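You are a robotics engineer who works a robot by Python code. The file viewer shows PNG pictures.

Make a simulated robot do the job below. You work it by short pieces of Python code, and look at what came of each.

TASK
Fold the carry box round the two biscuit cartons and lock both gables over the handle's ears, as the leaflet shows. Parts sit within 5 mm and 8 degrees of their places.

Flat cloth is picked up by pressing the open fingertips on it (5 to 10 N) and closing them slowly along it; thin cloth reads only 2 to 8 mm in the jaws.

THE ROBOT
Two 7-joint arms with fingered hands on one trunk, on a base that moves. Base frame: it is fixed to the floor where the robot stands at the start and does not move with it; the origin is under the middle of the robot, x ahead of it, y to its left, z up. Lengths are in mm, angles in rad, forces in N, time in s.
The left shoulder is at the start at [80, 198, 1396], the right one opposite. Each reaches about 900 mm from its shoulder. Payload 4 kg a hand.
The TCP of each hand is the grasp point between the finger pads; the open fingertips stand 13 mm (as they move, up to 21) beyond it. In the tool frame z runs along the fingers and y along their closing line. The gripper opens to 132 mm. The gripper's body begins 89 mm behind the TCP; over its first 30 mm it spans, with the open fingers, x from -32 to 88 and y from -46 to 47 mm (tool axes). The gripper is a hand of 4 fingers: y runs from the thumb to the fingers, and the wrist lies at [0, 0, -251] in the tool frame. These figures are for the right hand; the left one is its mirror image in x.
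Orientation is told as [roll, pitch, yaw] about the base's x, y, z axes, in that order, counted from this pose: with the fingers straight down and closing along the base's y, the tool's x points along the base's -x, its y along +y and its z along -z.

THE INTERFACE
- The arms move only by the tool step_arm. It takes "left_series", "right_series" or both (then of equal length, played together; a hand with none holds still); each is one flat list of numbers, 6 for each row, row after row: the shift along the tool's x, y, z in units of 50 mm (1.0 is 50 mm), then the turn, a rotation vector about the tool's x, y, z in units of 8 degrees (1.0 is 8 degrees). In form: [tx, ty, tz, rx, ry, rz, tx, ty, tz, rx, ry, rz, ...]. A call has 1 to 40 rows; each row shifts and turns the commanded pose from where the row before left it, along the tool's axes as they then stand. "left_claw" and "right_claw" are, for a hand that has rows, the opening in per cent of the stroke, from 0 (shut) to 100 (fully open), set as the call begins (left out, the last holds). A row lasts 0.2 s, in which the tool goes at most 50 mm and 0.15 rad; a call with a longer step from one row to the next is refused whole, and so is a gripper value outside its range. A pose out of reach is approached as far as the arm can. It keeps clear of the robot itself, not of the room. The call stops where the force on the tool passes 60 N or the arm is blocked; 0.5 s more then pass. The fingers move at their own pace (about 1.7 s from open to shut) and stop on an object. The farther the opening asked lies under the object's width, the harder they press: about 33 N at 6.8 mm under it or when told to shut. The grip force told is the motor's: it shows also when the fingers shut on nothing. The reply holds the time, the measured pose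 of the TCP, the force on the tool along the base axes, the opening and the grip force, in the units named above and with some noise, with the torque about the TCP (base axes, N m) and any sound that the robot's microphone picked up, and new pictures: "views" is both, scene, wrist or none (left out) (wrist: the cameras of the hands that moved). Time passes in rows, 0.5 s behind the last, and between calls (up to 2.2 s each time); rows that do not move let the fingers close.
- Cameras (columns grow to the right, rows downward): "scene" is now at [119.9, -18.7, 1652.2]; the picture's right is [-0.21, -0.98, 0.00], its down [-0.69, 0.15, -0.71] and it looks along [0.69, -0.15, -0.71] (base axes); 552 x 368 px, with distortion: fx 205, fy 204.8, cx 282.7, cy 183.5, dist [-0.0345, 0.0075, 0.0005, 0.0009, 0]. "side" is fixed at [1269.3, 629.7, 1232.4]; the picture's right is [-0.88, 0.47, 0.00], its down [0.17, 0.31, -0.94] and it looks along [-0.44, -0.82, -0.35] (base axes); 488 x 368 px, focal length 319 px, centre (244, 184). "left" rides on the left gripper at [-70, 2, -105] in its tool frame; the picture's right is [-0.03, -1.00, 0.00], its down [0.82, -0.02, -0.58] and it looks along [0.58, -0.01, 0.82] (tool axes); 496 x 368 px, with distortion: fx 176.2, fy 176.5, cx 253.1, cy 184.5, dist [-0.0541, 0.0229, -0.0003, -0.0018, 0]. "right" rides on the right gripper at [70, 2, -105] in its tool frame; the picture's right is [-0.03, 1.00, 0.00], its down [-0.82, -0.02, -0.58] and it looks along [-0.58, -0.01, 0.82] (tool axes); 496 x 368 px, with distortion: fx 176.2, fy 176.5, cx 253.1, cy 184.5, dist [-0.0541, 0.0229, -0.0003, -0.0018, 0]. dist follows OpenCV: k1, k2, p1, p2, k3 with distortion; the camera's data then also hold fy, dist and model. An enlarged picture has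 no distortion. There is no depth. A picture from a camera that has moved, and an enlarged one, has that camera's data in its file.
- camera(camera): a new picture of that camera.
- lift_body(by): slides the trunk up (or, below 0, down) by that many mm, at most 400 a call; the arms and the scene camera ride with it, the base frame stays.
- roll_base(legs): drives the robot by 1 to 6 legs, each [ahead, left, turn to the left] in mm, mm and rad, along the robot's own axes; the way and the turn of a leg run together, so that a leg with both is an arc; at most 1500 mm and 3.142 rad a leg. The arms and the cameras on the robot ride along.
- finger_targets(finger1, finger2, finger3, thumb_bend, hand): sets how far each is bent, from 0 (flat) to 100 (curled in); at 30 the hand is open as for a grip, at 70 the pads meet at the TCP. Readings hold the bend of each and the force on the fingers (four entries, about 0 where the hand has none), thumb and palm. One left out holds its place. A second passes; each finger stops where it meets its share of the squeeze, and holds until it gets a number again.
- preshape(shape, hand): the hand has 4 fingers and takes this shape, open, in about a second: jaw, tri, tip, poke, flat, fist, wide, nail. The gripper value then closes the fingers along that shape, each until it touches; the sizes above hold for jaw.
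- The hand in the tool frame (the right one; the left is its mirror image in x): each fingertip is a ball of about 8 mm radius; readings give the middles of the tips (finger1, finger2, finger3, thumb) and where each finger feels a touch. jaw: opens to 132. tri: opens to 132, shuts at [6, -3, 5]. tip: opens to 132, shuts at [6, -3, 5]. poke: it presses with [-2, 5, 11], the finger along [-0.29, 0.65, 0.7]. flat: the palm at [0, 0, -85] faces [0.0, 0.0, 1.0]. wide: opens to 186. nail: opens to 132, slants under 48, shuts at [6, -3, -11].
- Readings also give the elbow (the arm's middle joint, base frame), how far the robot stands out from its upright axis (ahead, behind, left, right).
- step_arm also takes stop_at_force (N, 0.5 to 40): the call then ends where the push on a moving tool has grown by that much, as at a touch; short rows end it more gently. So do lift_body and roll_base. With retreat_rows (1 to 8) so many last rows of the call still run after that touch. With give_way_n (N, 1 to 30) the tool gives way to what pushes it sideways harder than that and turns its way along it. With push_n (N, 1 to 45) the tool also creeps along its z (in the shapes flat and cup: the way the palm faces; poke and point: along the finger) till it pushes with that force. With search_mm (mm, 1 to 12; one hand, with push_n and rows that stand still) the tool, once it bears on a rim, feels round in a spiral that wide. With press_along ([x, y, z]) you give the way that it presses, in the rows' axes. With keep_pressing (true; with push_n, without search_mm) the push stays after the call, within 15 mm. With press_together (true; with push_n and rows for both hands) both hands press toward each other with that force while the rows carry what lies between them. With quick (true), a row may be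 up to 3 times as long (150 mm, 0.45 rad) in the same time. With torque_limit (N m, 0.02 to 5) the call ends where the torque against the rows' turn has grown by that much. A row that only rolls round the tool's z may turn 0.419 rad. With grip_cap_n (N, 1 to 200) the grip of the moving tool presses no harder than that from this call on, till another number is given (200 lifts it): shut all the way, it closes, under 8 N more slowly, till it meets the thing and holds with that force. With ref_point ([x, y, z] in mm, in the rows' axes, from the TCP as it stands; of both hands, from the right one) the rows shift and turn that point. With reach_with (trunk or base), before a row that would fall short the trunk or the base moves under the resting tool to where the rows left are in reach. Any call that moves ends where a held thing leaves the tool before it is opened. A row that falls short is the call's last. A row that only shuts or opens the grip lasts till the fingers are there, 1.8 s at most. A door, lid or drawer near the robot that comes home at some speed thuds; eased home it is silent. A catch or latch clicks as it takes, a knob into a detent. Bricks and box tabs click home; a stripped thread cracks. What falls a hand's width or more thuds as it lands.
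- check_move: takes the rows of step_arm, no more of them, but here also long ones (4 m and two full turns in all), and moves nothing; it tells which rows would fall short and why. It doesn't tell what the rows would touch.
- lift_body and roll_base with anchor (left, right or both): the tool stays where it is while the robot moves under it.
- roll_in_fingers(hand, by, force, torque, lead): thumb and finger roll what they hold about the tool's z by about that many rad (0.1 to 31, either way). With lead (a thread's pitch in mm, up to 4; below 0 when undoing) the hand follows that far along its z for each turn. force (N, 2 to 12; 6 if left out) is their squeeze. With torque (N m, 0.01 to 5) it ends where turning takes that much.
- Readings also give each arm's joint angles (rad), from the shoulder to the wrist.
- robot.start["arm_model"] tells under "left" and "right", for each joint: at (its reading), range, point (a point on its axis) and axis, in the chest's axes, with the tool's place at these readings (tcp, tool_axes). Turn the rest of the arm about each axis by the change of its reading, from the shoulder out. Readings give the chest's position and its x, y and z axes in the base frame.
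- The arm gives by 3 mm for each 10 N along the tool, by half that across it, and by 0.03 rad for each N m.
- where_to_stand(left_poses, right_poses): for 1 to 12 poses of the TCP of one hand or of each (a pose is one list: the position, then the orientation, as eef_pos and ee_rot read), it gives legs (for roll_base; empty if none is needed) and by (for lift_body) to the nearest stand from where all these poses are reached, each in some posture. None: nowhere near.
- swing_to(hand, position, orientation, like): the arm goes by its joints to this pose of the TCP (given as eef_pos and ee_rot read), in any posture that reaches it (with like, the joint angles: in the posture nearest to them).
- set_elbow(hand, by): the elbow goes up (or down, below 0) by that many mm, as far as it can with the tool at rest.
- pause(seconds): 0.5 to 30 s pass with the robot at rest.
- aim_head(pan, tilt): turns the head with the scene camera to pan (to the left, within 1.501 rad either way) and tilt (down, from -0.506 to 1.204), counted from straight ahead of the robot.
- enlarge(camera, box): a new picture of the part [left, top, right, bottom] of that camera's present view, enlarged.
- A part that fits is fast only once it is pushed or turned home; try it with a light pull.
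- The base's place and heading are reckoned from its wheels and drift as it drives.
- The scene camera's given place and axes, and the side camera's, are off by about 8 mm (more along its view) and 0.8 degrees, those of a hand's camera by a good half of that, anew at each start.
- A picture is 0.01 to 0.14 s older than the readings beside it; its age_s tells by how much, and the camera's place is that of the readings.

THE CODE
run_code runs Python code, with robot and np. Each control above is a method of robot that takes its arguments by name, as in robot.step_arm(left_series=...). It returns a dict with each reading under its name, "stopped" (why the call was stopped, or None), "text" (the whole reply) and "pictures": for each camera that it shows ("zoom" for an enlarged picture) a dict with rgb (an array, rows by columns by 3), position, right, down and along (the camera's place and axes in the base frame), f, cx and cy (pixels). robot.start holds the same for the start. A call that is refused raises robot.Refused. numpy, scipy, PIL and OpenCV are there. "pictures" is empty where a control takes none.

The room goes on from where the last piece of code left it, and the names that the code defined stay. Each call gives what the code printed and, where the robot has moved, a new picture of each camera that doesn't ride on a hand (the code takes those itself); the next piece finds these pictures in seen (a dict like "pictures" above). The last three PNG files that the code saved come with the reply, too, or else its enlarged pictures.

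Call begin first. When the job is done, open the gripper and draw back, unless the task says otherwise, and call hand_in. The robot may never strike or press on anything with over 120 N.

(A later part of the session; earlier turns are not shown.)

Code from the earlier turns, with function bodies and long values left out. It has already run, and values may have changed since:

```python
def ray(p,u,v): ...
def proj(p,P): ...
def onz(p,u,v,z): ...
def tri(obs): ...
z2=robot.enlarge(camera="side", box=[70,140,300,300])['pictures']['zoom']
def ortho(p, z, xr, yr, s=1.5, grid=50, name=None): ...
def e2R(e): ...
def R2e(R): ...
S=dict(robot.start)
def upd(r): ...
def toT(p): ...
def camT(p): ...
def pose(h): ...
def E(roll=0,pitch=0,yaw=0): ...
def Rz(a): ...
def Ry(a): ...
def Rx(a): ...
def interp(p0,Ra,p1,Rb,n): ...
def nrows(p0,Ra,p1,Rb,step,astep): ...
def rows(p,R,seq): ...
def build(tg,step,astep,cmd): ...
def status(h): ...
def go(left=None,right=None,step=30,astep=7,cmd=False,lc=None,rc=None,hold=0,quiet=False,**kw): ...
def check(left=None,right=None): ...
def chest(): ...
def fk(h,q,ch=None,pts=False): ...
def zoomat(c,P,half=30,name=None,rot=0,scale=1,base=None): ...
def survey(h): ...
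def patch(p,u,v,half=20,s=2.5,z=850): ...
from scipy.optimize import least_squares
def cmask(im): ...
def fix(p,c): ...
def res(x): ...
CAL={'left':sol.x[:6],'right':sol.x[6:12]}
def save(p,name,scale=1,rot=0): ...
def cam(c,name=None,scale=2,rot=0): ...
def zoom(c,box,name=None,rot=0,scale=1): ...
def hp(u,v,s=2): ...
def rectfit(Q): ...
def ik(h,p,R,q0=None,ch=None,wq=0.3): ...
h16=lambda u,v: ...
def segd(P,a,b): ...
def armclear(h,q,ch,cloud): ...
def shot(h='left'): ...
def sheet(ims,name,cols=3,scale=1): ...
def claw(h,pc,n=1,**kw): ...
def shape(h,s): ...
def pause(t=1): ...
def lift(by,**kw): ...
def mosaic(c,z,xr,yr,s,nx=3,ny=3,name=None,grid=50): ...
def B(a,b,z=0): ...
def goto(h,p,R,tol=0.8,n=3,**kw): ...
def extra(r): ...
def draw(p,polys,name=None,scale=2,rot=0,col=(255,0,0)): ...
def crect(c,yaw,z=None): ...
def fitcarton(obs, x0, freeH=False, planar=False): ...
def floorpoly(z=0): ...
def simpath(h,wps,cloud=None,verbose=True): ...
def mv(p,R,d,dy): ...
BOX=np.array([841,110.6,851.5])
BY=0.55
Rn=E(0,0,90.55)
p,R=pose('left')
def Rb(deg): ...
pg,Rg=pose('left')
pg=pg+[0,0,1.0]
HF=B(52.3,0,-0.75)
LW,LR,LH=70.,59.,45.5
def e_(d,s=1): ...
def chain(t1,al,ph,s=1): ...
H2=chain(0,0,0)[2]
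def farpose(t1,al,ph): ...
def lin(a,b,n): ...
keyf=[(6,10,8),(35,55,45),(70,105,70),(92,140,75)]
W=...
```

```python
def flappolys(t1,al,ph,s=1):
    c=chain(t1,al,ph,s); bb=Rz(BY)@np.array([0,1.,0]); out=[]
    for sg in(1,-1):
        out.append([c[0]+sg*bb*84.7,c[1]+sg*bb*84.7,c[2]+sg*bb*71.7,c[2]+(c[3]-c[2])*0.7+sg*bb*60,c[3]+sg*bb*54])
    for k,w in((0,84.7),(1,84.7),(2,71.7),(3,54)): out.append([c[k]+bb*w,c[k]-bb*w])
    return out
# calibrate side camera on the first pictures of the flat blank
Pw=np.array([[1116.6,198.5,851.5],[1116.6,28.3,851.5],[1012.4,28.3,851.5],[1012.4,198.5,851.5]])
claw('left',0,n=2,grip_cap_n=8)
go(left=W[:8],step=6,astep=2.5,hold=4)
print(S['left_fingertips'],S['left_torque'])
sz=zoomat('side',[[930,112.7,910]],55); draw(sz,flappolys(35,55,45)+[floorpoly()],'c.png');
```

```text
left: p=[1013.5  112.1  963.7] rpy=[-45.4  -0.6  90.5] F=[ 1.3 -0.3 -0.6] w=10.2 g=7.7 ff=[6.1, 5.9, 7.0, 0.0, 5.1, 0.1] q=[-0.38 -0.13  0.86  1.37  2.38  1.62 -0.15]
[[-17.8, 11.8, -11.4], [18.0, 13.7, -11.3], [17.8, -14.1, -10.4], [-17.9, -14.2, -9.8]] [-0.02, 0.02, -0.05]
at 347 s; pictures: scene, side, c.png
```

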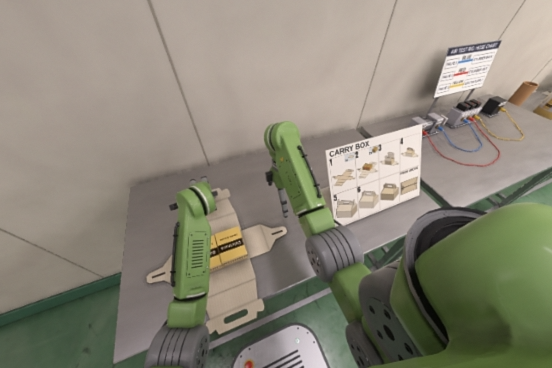

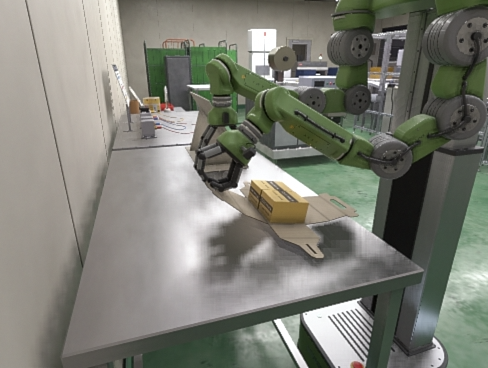

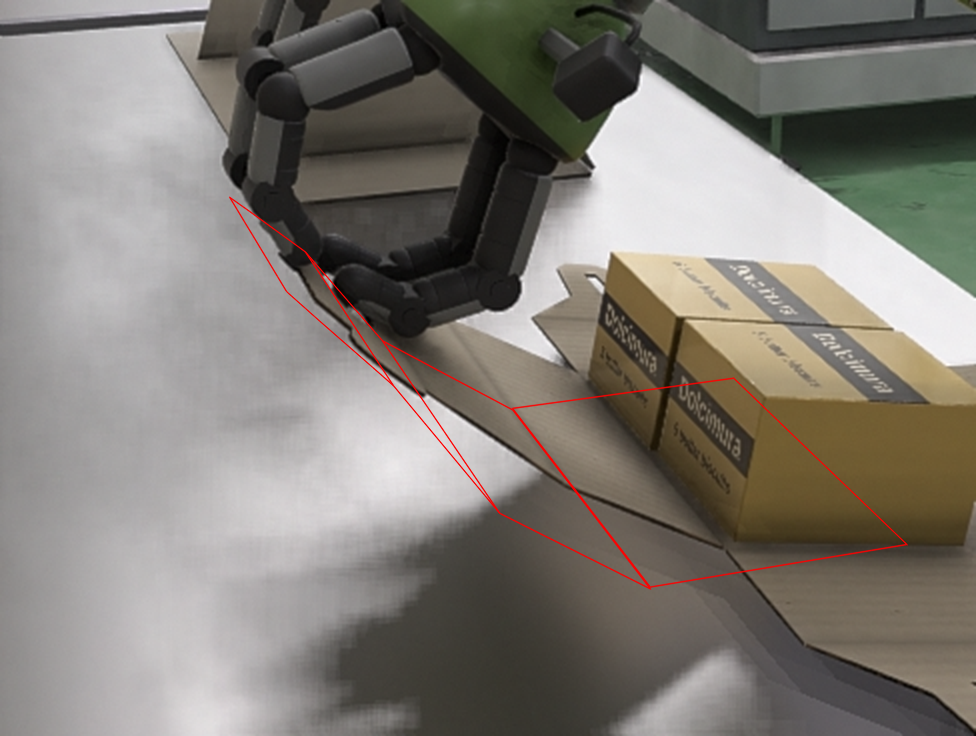

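```python
z2T=camT(z2); save(z2,'a.png',2.5)
go(right=([860,-110,960],E(0,0,90)),step=15)
cam('right','b.png');
```

```text
right: p=[ 860.  -108.9  960.6] rpy=[-0.3 -0.1 90. ] F=[ 0.5 -0.  -0.3] w=130.9 g=0.1 ff=[0.0, 0.1, 0.0, 0.0, 0.1, 0.0] q=[-0.08 -0.38  1.6   0.82  1.93  2.77 -1.14]
at 348 s; pictures: scene, side, a.png, b.png
```

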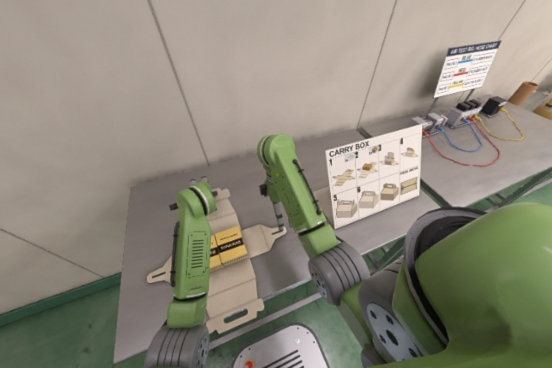

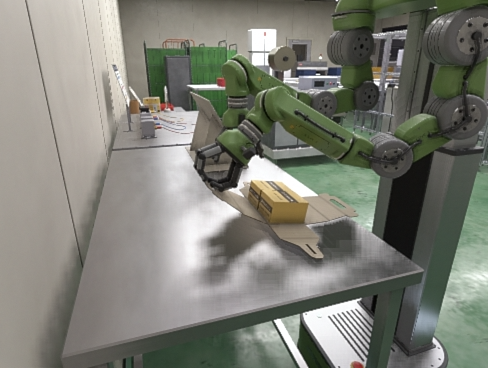

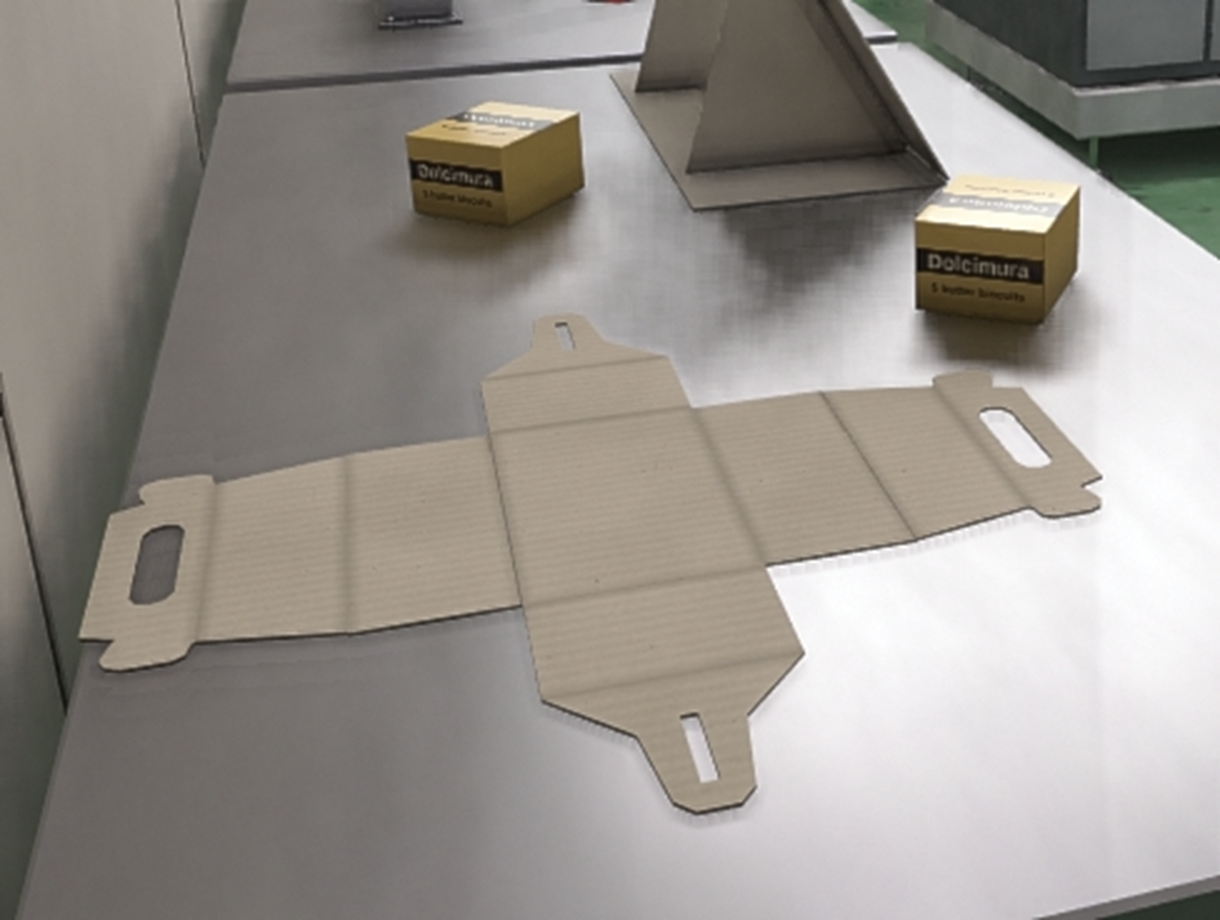

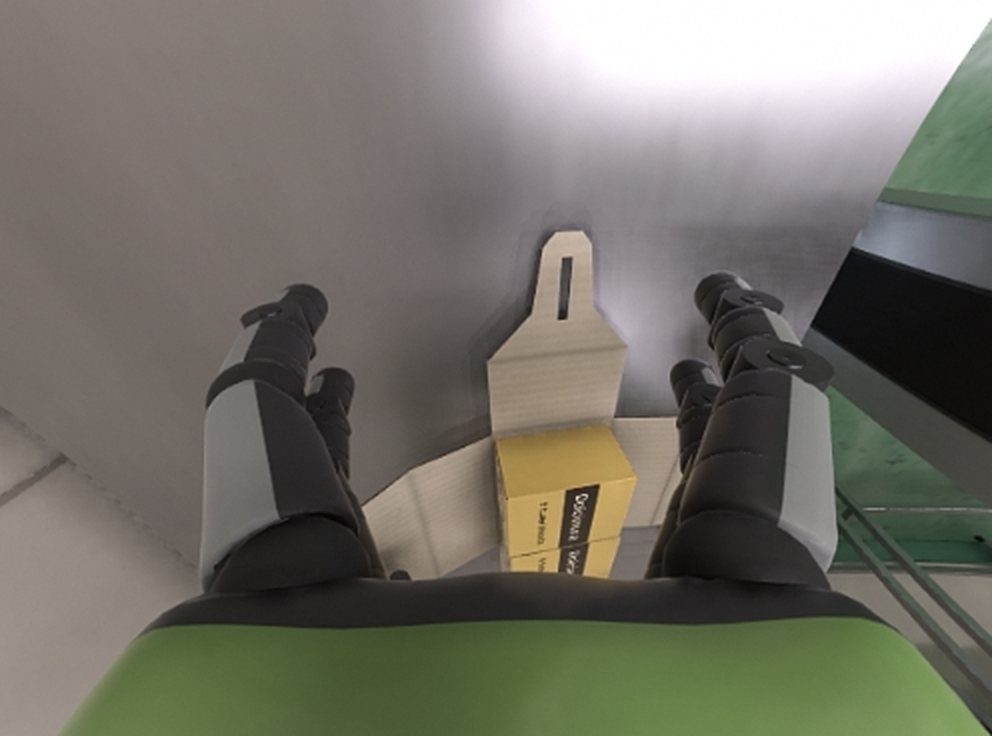

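```python
pts=[((1116.8,198.2,851.5),(522,604)),((1116.8,28.6,851.5),(488,436)),((1012.2,28.6,851.5),(693,408)),((1012.2,198.2,851.5),(766,565)),
((1116.8,269.5,851.5),(542,699)),((1012.2,269.5,851.5),(804,652)),((1116.8,-42.7,851.5),(481,381)),((1012.2,-42.7,851.5),(667,356)),
((1291,167.5,851.5),(79,637)),((1291,59,851.5),(110,514)),((838,167.5,851.5),(1102,477)),((838,59,851.5),(1023,388)),
((857.25,-70.1,909.5),(915,220)),((793.3,-25.2,909.5),(1046,233)),((738.7,-102,909.5),(1081,184)),((857.25,-70.1,850),(917,309)),((793.3,-25.2,850),(1042,323)),
((1136.2,-355.1,909.5),(405,135)),((1076.35,-303.9,909.5),(501,148)),((1014.4,-377.2,909.5),(579,112)),((1076.35,-303.9,850),(507,225))]
def f(c): 
    q=fix(z2T,c); return np.concatenate([proj(q,P)[0]-np.array(hp(*uv,2.5)) for P,uv in pts]+[c[:3]/15])
sol=least_squares(f,np.zeros(6),x_scale=[1,1,1,.001,.001,.001],loss='soft_l1'); CAL['side']=sol.x; print(sol.x[:3],np.degrees(sol.x[3:]),f(sol.x).round(1))
def onb(p,u,v,b):
    o,d=ray(p,u,v); n=Rz(BY)@np.array([0,1.,0]); X=o+d*((b-(o-BOX)@n)/(d@n)); return X
def inB(X): return Rz(-BY)@(np.array(X)-BOX)
sz=zoomat('side',[[890,160,900]],62); draw(sz,[floorpoly()],'c.png');
```

```text
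[-12.81   0.3    3.7 ] [0.28 0.08 0.03] [ 0.3  0.2  0.5 -0.2 -0.1  0.1  0.1 -0.1 -0.3 -0.   1.1 -0.3 -1.  -0.   0.7  0.5 -0.5  0.1 -0.3  0.2  0.5 -0.1 -0.4  0.2 -0.1 -0.8 -1.1 -1.  -1.2 -0.  -0.8
  0.8 -0.5  0.9  1.1 -0.6  0.5 -1.   0.5 -0.2  1.1  1.4 -0.9  0.   0.2]
at 348 s; pictures: c.png
```

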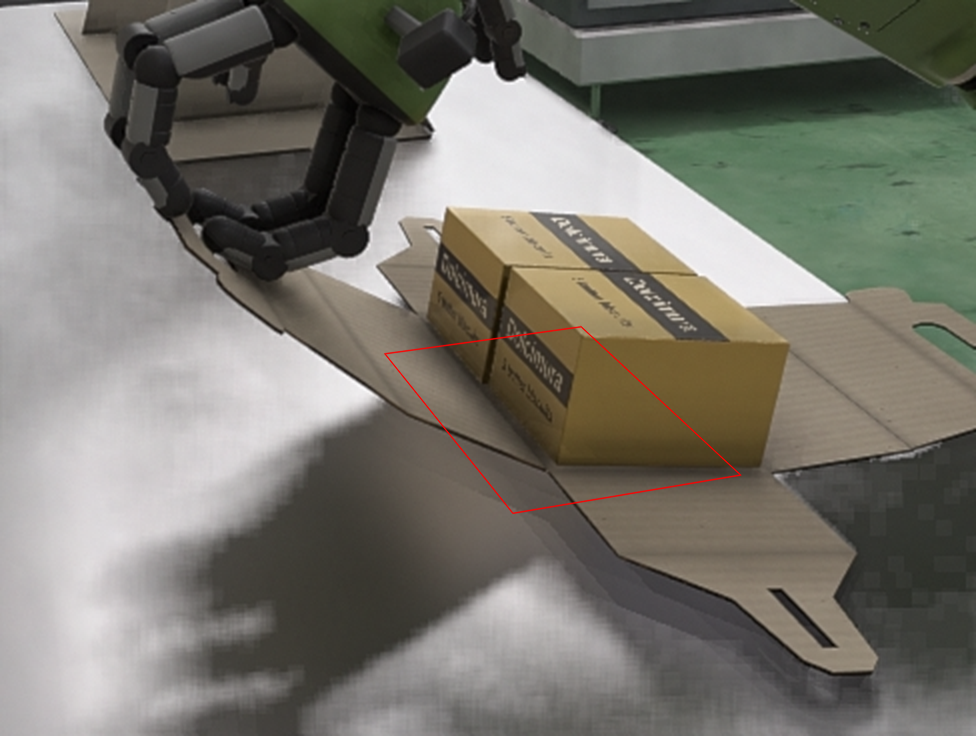

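```python
def prof(sz,lst,s=2):
    P=[inB(onb(sz,*hp(*uv,s),b)) for uv,b in lst]
    for i,X in enumerate(P):
        t=''
        if i: d=X-P[i-1]; t=f' len {np.hypot(d[0],d[2]):.1f} ang {np.degrees(np.arctan2(d[2],d[0])):.1f}'
        print(X.round(1),t)
    return P
prof(sz,[((912,448),84.7),((775,474),84.7),((548,469),84.7),((405,413),84.7),((283,332),71.7)]);
for i in range(2): pause(2); status('left'); print(S['left_torque'])
```

```text
[-137.2   84.7   -1.2] 
[-69.3  84.7  -2.6]  len 67.9 ang -1.2
[37.  84.7 17.5]  len 108.2 ang 10.7
[99.  84.7 52.6]  len 71.1 ang 29.5
[144.3  71.7  88.3]  len 57.7 ang 38.2
left: p=[1013.6  114.1  963.4] rpy=[-45.6  -0.6  90.4] F=[ 0.2  0.6 -1.1] w=10.1 g=7.9 ff=[6.0, 5.7, 6.7, 0.0, 5.2, 0.1] q=[-0.37 -0.14  0.88  1.35  2.38  1.61 -0.14]
[-0.06, 0.01, 0.0]
left: p=[1013.5  114.1  963.4] rpy=[-45.4  -0.3  90.5] F=[-0.7  0.6  0.2] w=10.2 g=7.9 ff=[6.6, 6.1, 7.1, 0.0, 5.2, 0.0] q=[-0.37 -0.14  0.88  1.36  2.38  1.61 -0.14]
[-0.04, 0.02, -0.03]
at 352 s; pictures: scene, side
```

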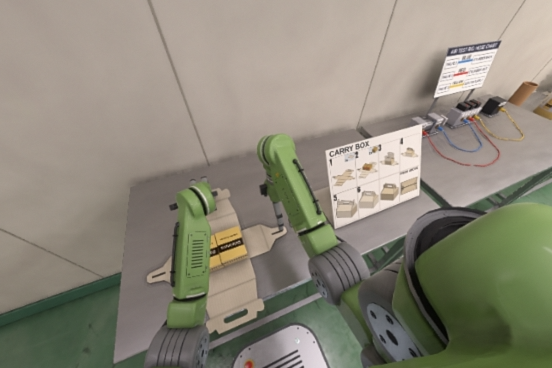

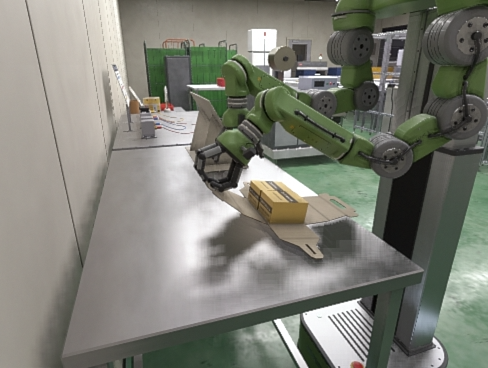

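```python
pg_rel=inB(pg)-inB(H2)     # grip point in the handle's frame (flat)
BOX=BOX+np.array([-14,0,0.])
def farpose(t1,al,ph): return (chain(t1,al,ph)[2]+Rb(-ph)@Rz(BY)@pg_rel, Rb(-ph)@Rg)
go(left=[farpose(*x) for x in [(28,38,38),(20,28,30),(12,17,20)]],step=5,astep=2.5,hold=2)
sz=zoomat('side',[[890,160,900]],62); draw(sz,flappolys(12,17,20)+[floorpoly()],'c.png');
w=[(B(12,-185,70),E(0,0,20)),(B(12,-180,35),Rx(5)@E(0,0,BY))]
check(right=w)
go(right=w,step=15)
draw(cam('right'),[floorpoly()],'b.png');
```

```text
left: p=[1043.5  113.5  891.3] rpy=[-20.7  -0.4  90. ] F=[ 1.1 -0.3  0.5] w=10.2 g=7.7 ff=[6.6, 5.6, 7.1, 0.0, 6.0, 0.0] q=[-0.28  0.28  0.75  0.86  2.44  1.86 -0.32]
every row is in reach
right fingertips at the last pose, as now bent (base frame): [[809.0, -140.0, 889.0], [844.0, -146.0, 889.0], [820.0, -291.0, 875.0], [784.0, -285.0, 876.0]]
right: p=[838.9 -69.2 888.3] rpy=[5.  0.3 0.5] F=[-0.8  0.3 -0.9] w=130.9 g=0.1 ff=[0.0, 0.0, 0.0, 0.0, 0.0, 0.1] q=[-0.13 -0.34  1.15  1.21  2.09  2.7   0.58]
at 359 s; pictures: scene, side, c.png, b.png
```

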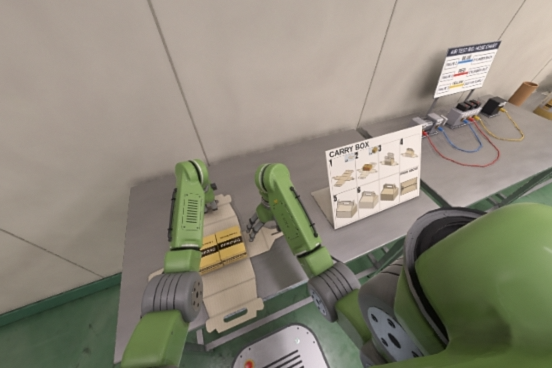

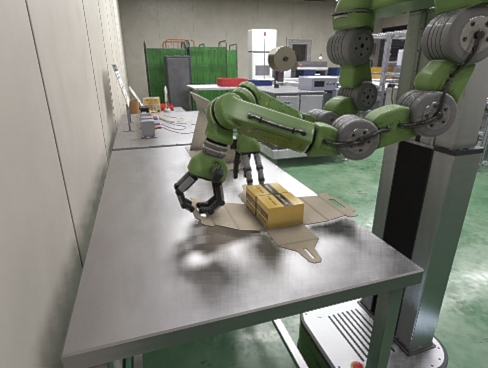

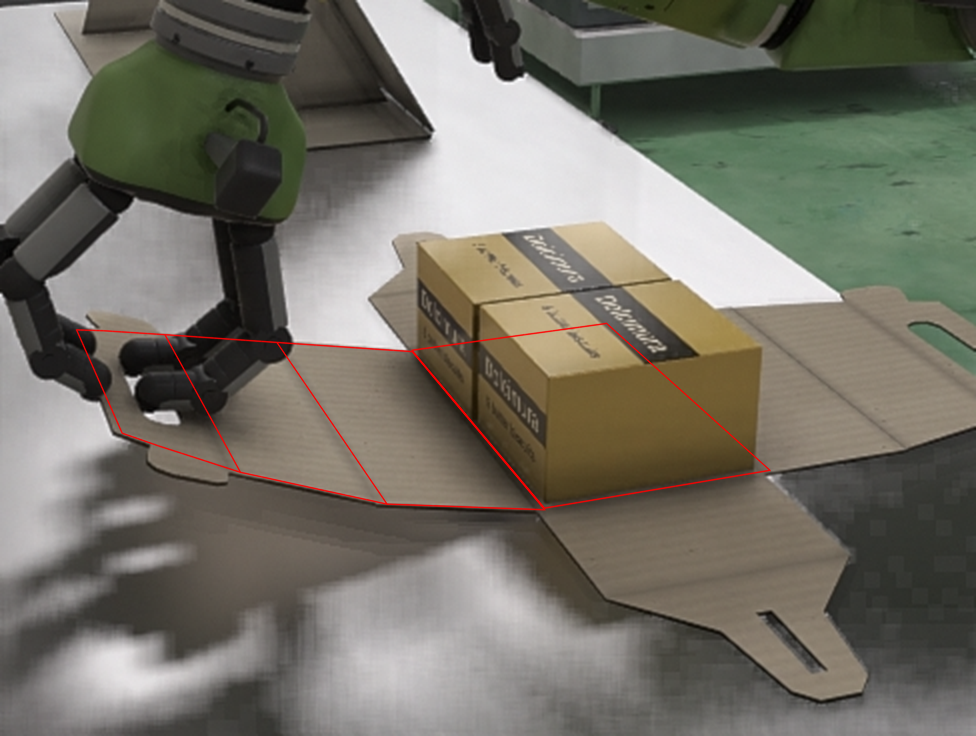

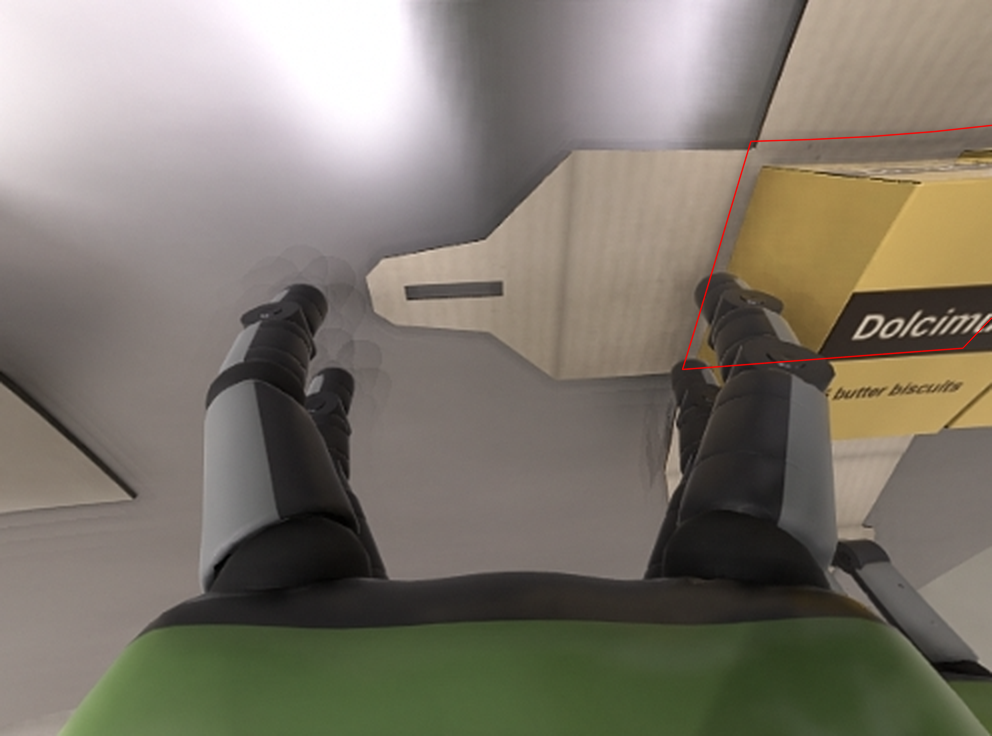

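```python
BOX=BOX+np.array([2.5,0,0.])
Rh=Rx(-3)@E(0,0,BY)
go(right=(B(12,-180,28),Rh),step=10)
r=go(right=(B(12,-180,8),Rh),step=1.5,stop_at_force=2)
p,R=pose('right'); go(right=(p,R),hold=8,push_n=12,keep_pressing=True)
draw(cam('right'),[floorpoly()],'b.png');
keyf=[(12,17,20),(30,45,48),(45,65,68)]
W=[]
for a,b in zip(keyf[:-1],keyf[1:]): W+=[farpose(*x) for x in lin(a,b,8)]
claw('left',0,n=2,grip_cap_n=12)
go(left=W[:8],step=6,astep=2.5,hold=4); status('right')
sz=zoomat('side',[[890,160,900]],62); draw(sz,flappolys(*keyf[1])+[floorpoly()],'c.png');
```

```text
right: p=[843.2 -68.8 878.1] rpy=[-3.2 -0.1  0.6] F=[ 0.1 -1.  -0.4] w=130.9 g=0.1 ff=[0.1, 0.0, 0.1, 0.0, 0.1, 0.1] q=[-0.22 -0.32  1.15  1.16  2.    2.62  0.67]
  STOP: stopped in row 10 (right hand): the force on the tool changed by as much as was asked; the commanded pose now lies on the row's line, as far along as the tool got
right: p=[844.  -68.6 869.6] rpy=[-3.  -0.2  0.5] F=[-0.6 -0.   1.4] w=131.3 g=0.1 ff=[0.6, 0.4, 0.0, 0.1, 0.0, 0.0] q=[-0.22 -0.31  1.09  1.18  2.03  2.59  0.7 ]
right: p=[844.9 -68.3 864.4] rpy=[-1.5 -0.3  0.9] F=[-2.6 -1.4 12. ] w=131.3 g=0.1 ff=[4.5, 7.6, 0.0, 0.0, 0.0, 0.0] q=[-0.2  -0.3   1.06  1.2   2.07  2.57  0.7 ]
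left: p=[1012.3  113.9  955.1] rpy=[-48.6  -0.3  90.5] F=[-2.1 -0.8 -3.9] w=9.8 g=11.9 ff=[10.4, 10.8, 9.7, 0.1, 7.7, 0.0] q=[-0.38 -0.16  0.8   1.41  2.4   1.5  -0.08]
right: p=[845.2 -68.4 865.8] rpy=[-1.4 -0.3  0.6] F=[-0.1  0.5 10.9] w=131.2 g=0.1 ff=[7.2, 4.0, 0.0, 0.0, 0.1, 0.0] q=[-0.2  -0.29  1.06  1.19  2.07  2.57  0.71]
at 369 s; pictures: scene, side, b.png, c.png
```

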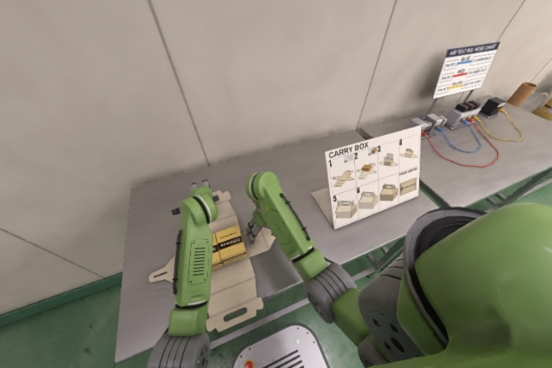

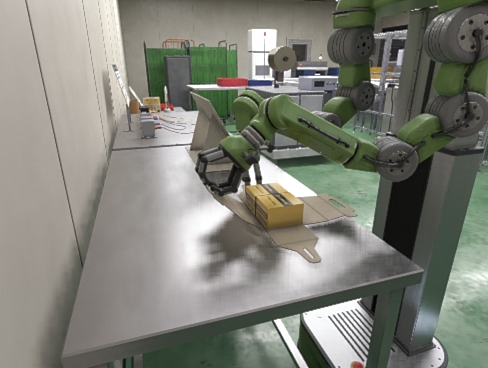

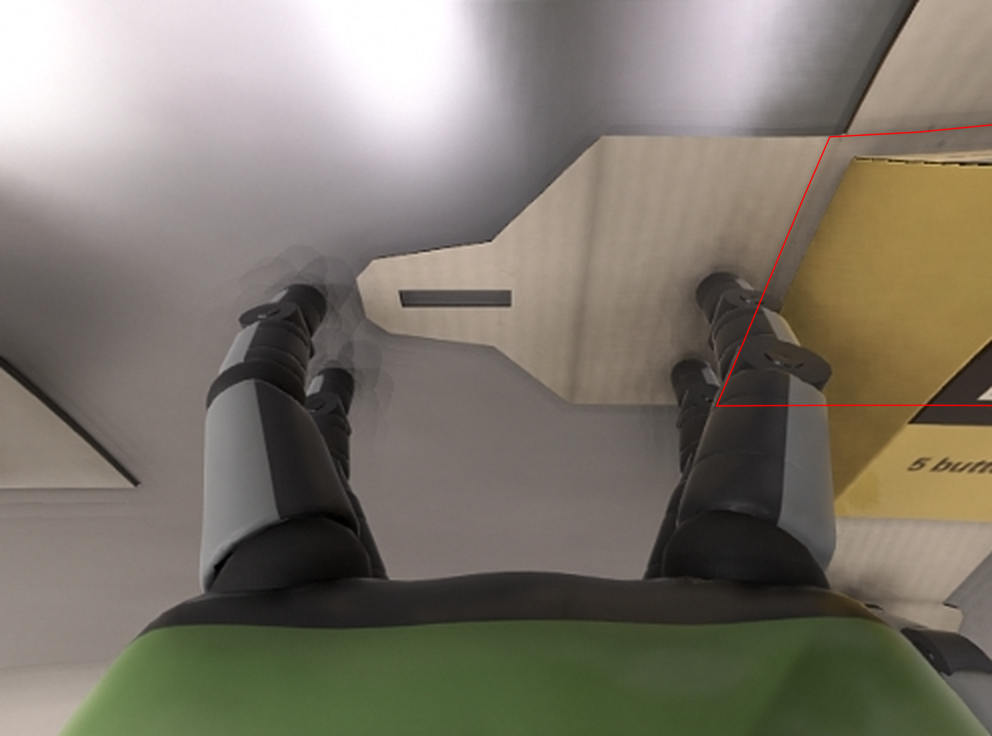

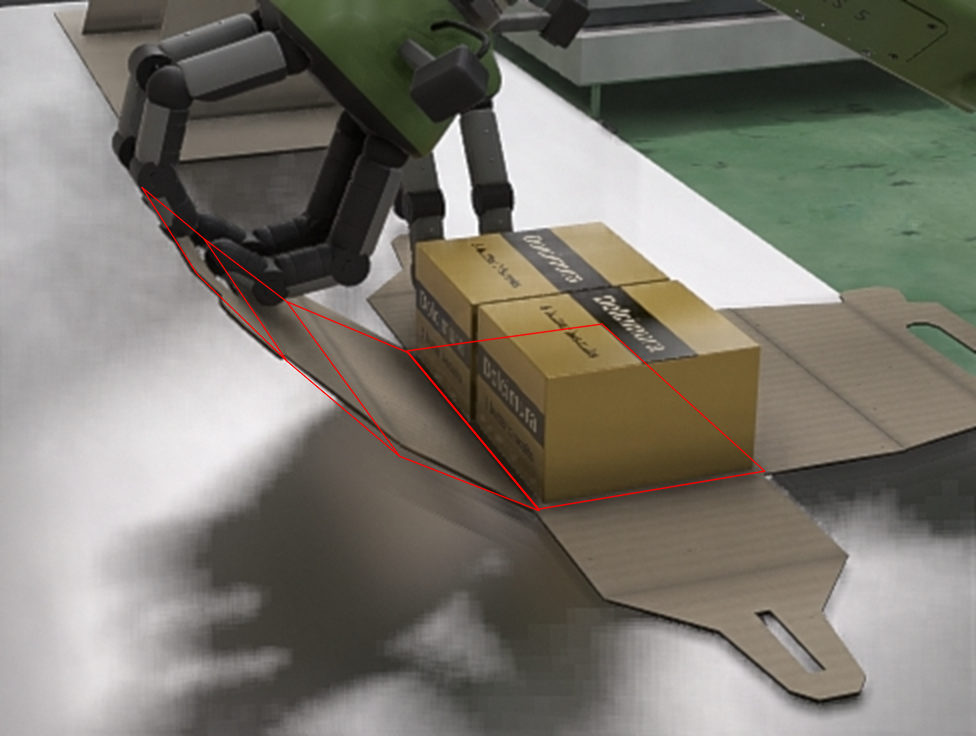

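```python
def seg(a,b,n=8,name='c.png'):
    r=go(left=[farpose(*x) for x in lin(a,b,n)],step=6,astep=2.5,hold=4); print(S['left_torque'],S['left_fingertips'])
    sz=zoomat('side',[[870,160,920]],66); draw(sz,flappolys(*b)+[floorpoly()],name); return sz
sz=seg((30,45,48),(45,70,66),name='b.png')
```

```text
left: p=[972.9 114.8 990.4] rpy=[-66.2  -0.3  90.7] F=[2.3 1.1 1.4] w=9.7 g=12.1 ff=[8.9, 8.7, 11.7, 0.0, 8.5, 0.0] q=[-0.48 -0.38  0.72  1.7   2.28  1.17  0.2 ]
[-0.06, -0.01, -0.01] [[-18.3, 12.8, -10.6], [18.0, 13.7, -11.3], [17.9, -14.4, -11.0], [-17.9, -12.7, -10.6]]
at 373 s; pictures: scene, side, b.png
```

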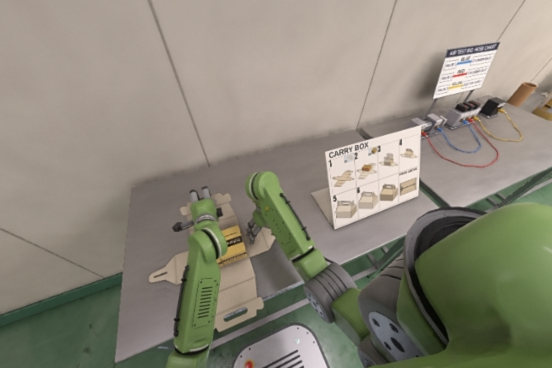

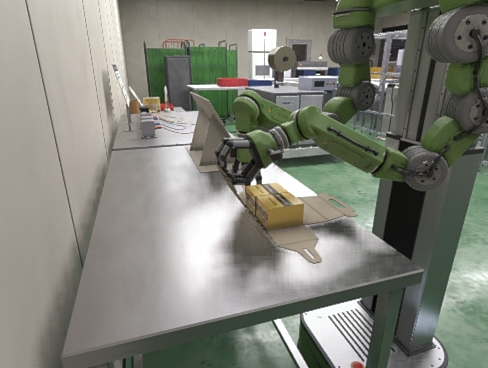

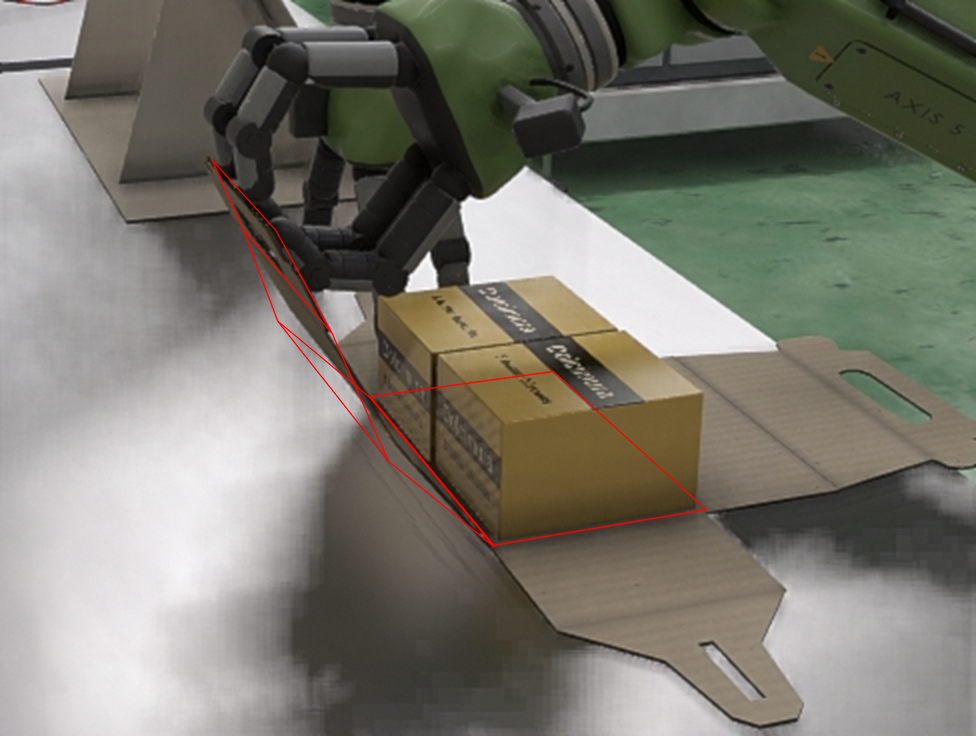

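```python
W=[farpose(*x) for x in lin((45,70,66),(68,90,85),8)+lin((68,90,85),(90,112,102),8)]
q=simpath('left',W); print(fk('left',q,None,True)[2]); check(left=W)
sz=seg((45,70,66),(68,90,85),name='b.png')
prof(sz,[((493,546),84.7)]);
```

```text
maxerr 0.0 clear [999 999 999 999] q_end [-0.78 -0.52  0.24  1.93  1.09  0.93  1.43] max dq 0.1
[[ 460.8   257.35 1390.59]
 [ 460.93  257.29 1290.59]
 [ 401.43  316.3  1145.05]
 [ 392.31  325.46  973.77]
 [ 463.37  255.03  945.14]
 [ 610.38  109.53  960.73]
 [ 678.73  110.53  975.81]]
every row is in reach
left fingertips at the last pose, as now bent (base frame): [[858.0, -23.0, 998.0], [852.0, -58.0, 998.0], [846.0, -57.0, 1024.0], [852.0, -22.0, 1024.0]]
left: p=[ 915.5  114.3 1013.7] rpy=[-85.8  -0.4  90.8] F=[2.3 2.8 4. ] w=9.2 g=12.3 ff=[8.3, 8.8, 12.3, 0.1, 9.0, 0.1] q=[-0.62 -0.52  0.5   1.9   1.82  0.85  0.79]
[-0.02, -0.01, -0.06] [[-18.4, 12.2, -10.3], [17.1, 12.6, -10.5], [17.9, -14.4, -11.0], [-18.3, -13.5, -10.9]]
[52.6 84.7 -0.6]
at 377 s; pictures: scene, side, b.png
```

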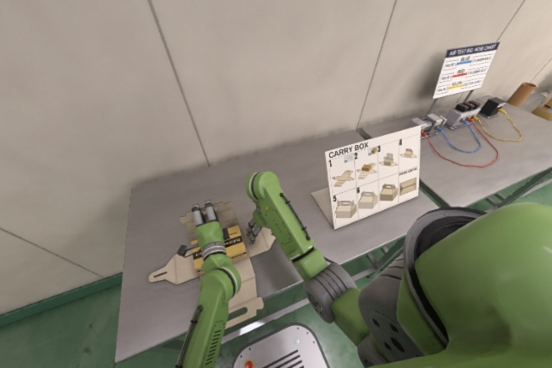

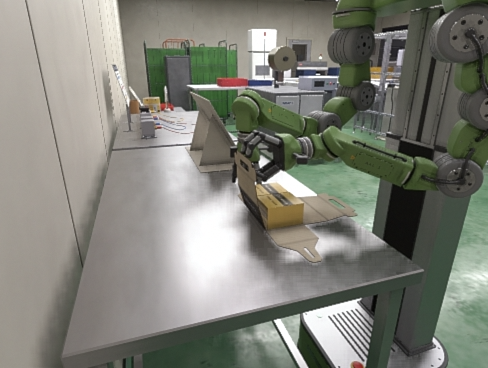

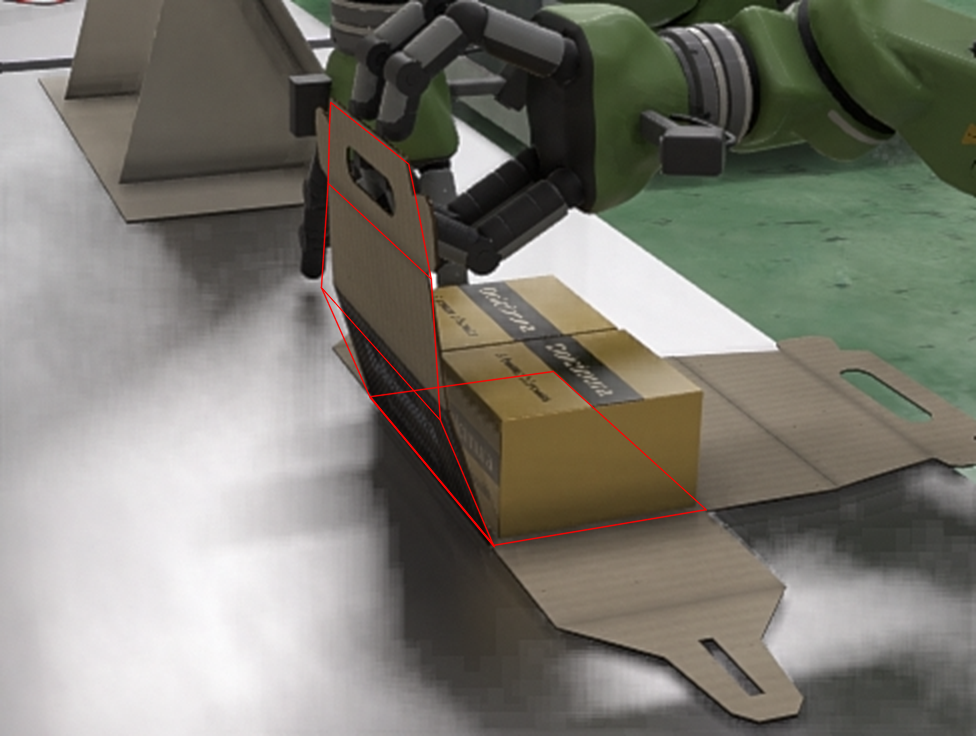

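```python
pg_rel=pg_rel+np.array([0,1.0,0])
sz=seg((68,90,85),(85,111,100),name='b.png')
status('right')
cam('right','a.png');
```

```text
left: p=[ 865.4  113.  1016.2] rpy=[-100.1   -0.2   90.6] F=[0.6 2.4 4. ] w=9.2 g=12.2 ff=[8.4, 8.8, 12.3, 0.0, 9.3, 0.1] q=[-0.75 -0.53  0.27  1.94  1.2   0.88  1.35]
[-0.01, -0.04, -0.05] [[-18.4, 12.2, -10.3], [17.1, 12.6, -10.5], [17.9, -14.4, -11.0], [-18.3, -13.5, -10.9]]
right: p=[843.1 -68.5 865.9] rpy=[-1.5 -0.3  0.6] F=[ 1.3 -1.  11.5] w=131.1 g=0.0 ff=[9.4, 2.3, 0.0, 0.0, 0.0, 0.0] q=[-0.2  -0.29  1.06  1.19  2.07  2.57  0.71]
at 381 s; pictures: scene, side, b.png, a.png
```

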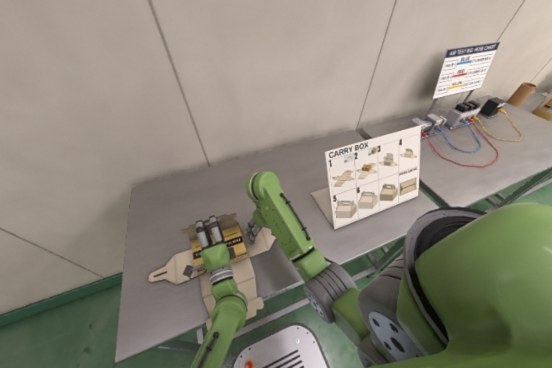

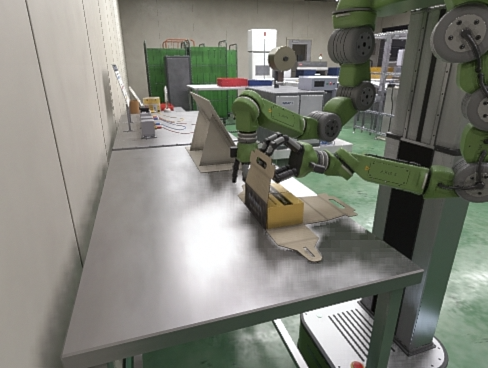

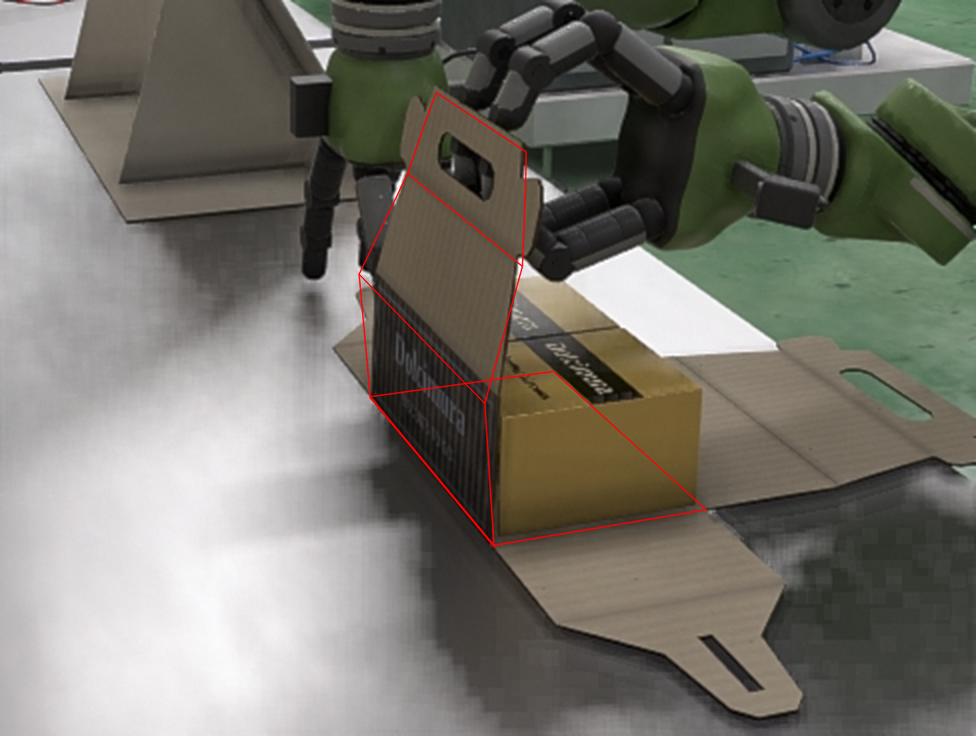

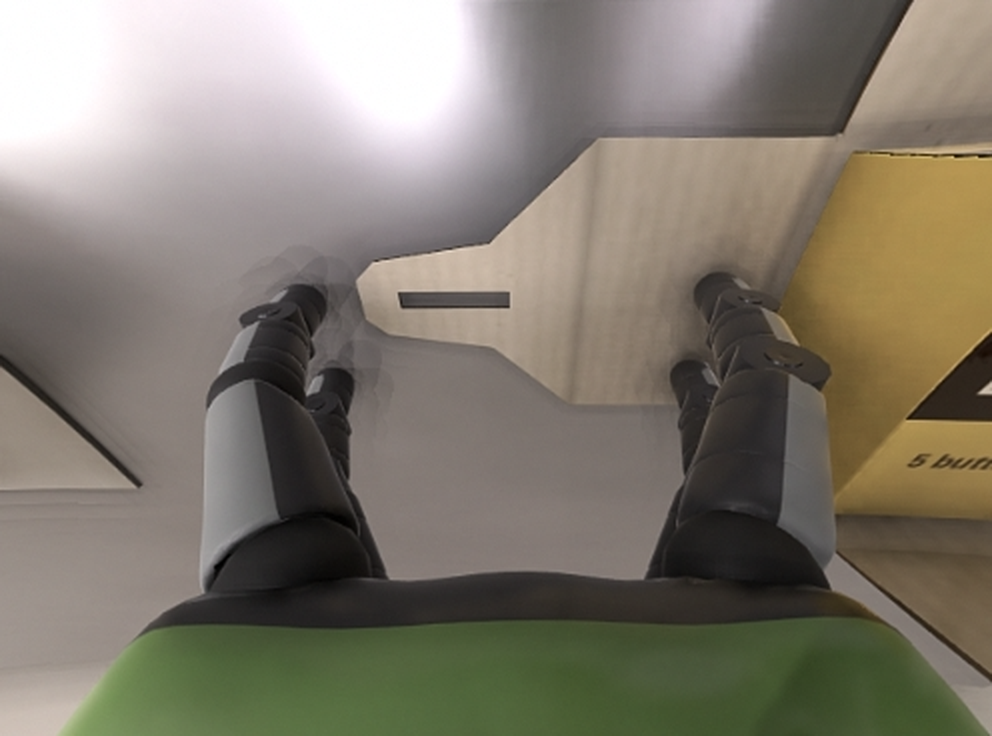

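```python
sz=seg((85,111,100),(87,127,97),name='b.png')
zoomat('left',[pose('left')[0]],60,'a.png',scale=2);
```

```text
left: p=[ 846.1  114.2 1008.5] rpy=[-98.1   0.1  91. ] F=[-0.9  4.6  9.1] w=9.9 g=12.2 ff=[8.2, 7.6, 14.6, 0.0, 10.3, 0.0] q=[-0.82 -0.57  0.28  1.98  1.22  0.97  1.3 ]
[-0.17, -0.05, -0.08] [[-17.9, 11.9, -9.9], [17.7, 11.9, -10.0], [17.9, -14.4, -11.0], [-18.3, -13.5, -10.9]]
at 384 s; pictures: scene, side, b.png, a.png
```

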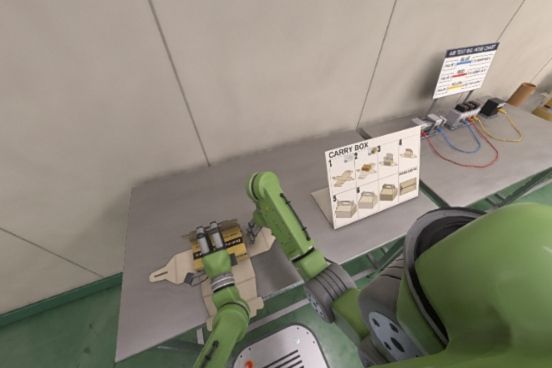

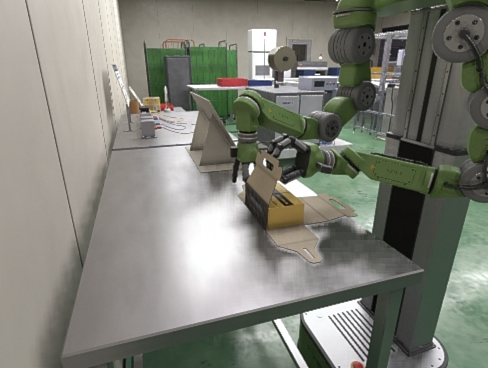

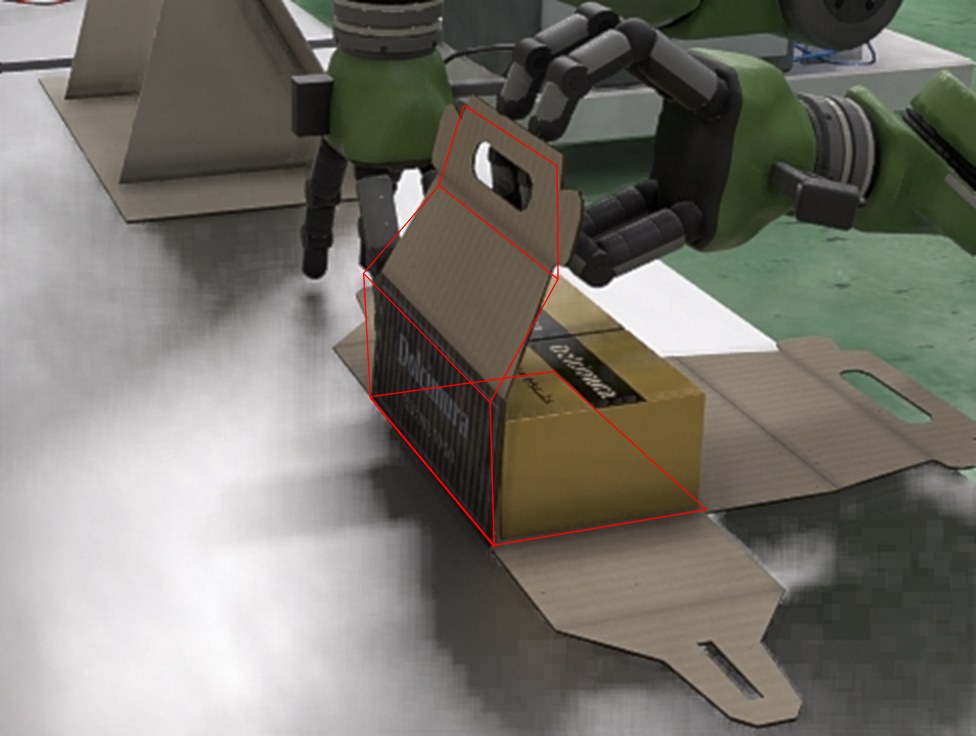

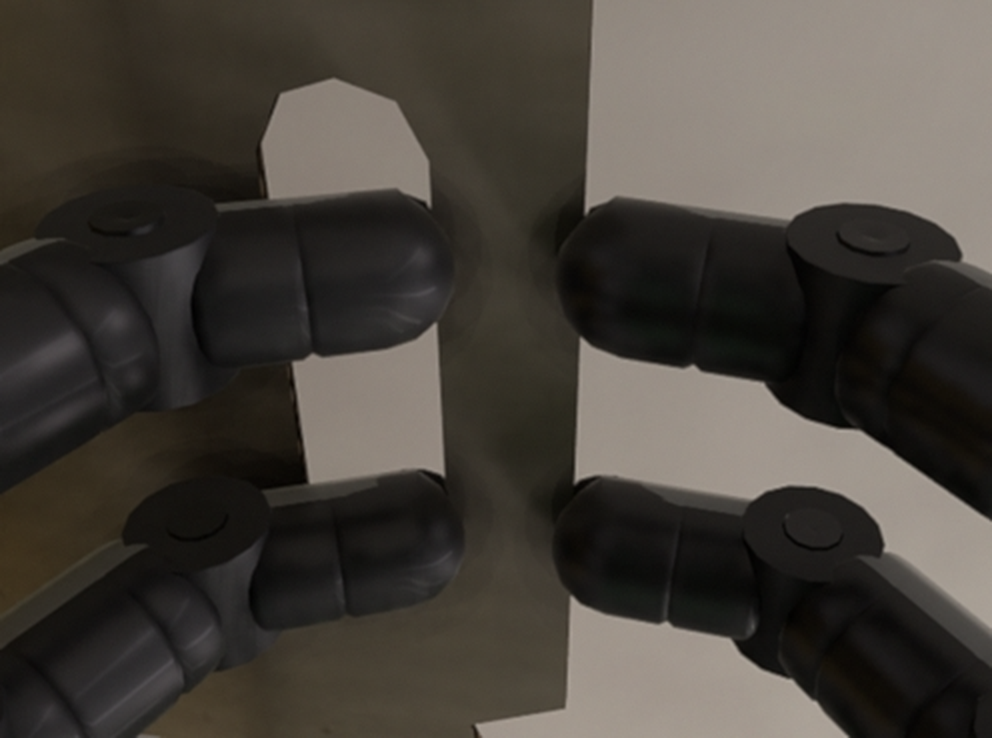

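```python
sz=seg((87,127,97),(76,101,90),name='b.png')
claw('left',18,n=4)
p,R=pose('left'); go(left=(p-R[:,2]*15,R),step=5,hold=5)
sz=zoomat('side',[[870,160,920]],66); draw(sz,[floorpoly()],'c.png');
```

```text
left: p=[ 893.   114.2 1014.7] rpy=[-90.1  -0.5  90.8] F=[0.8 2.1 4.1] w=9.4 g=11.7 ff=[9.8, 7.8, 13.0, 0.0, 8.4, 0.1] q=[-0.68 -0.54  0.42  1.94  1.63  0.85  0.97]
[-0.26, 0.05, -0.02] [[-18.8, 11.4, -11.0], [18.2, 11.4, -10.7], [17.8, -15.7, -10.0], [-18.5, -14.1, -10.0]]
left: p=[ 880.5  112.4 1011.4] rpy=[-89.8  -0.9  91.1] F=[-0.3  0.6 -0.6] w=22.4 g=0.1 ff=[0.1, 0.1, 0.0, 0.0, 0.0, 0.1] q=[-0.73 -0.57  0.41  1.96  1.58  0.91  0.98]
at 392 s; pictures: scene, side, b.png, c.png
```

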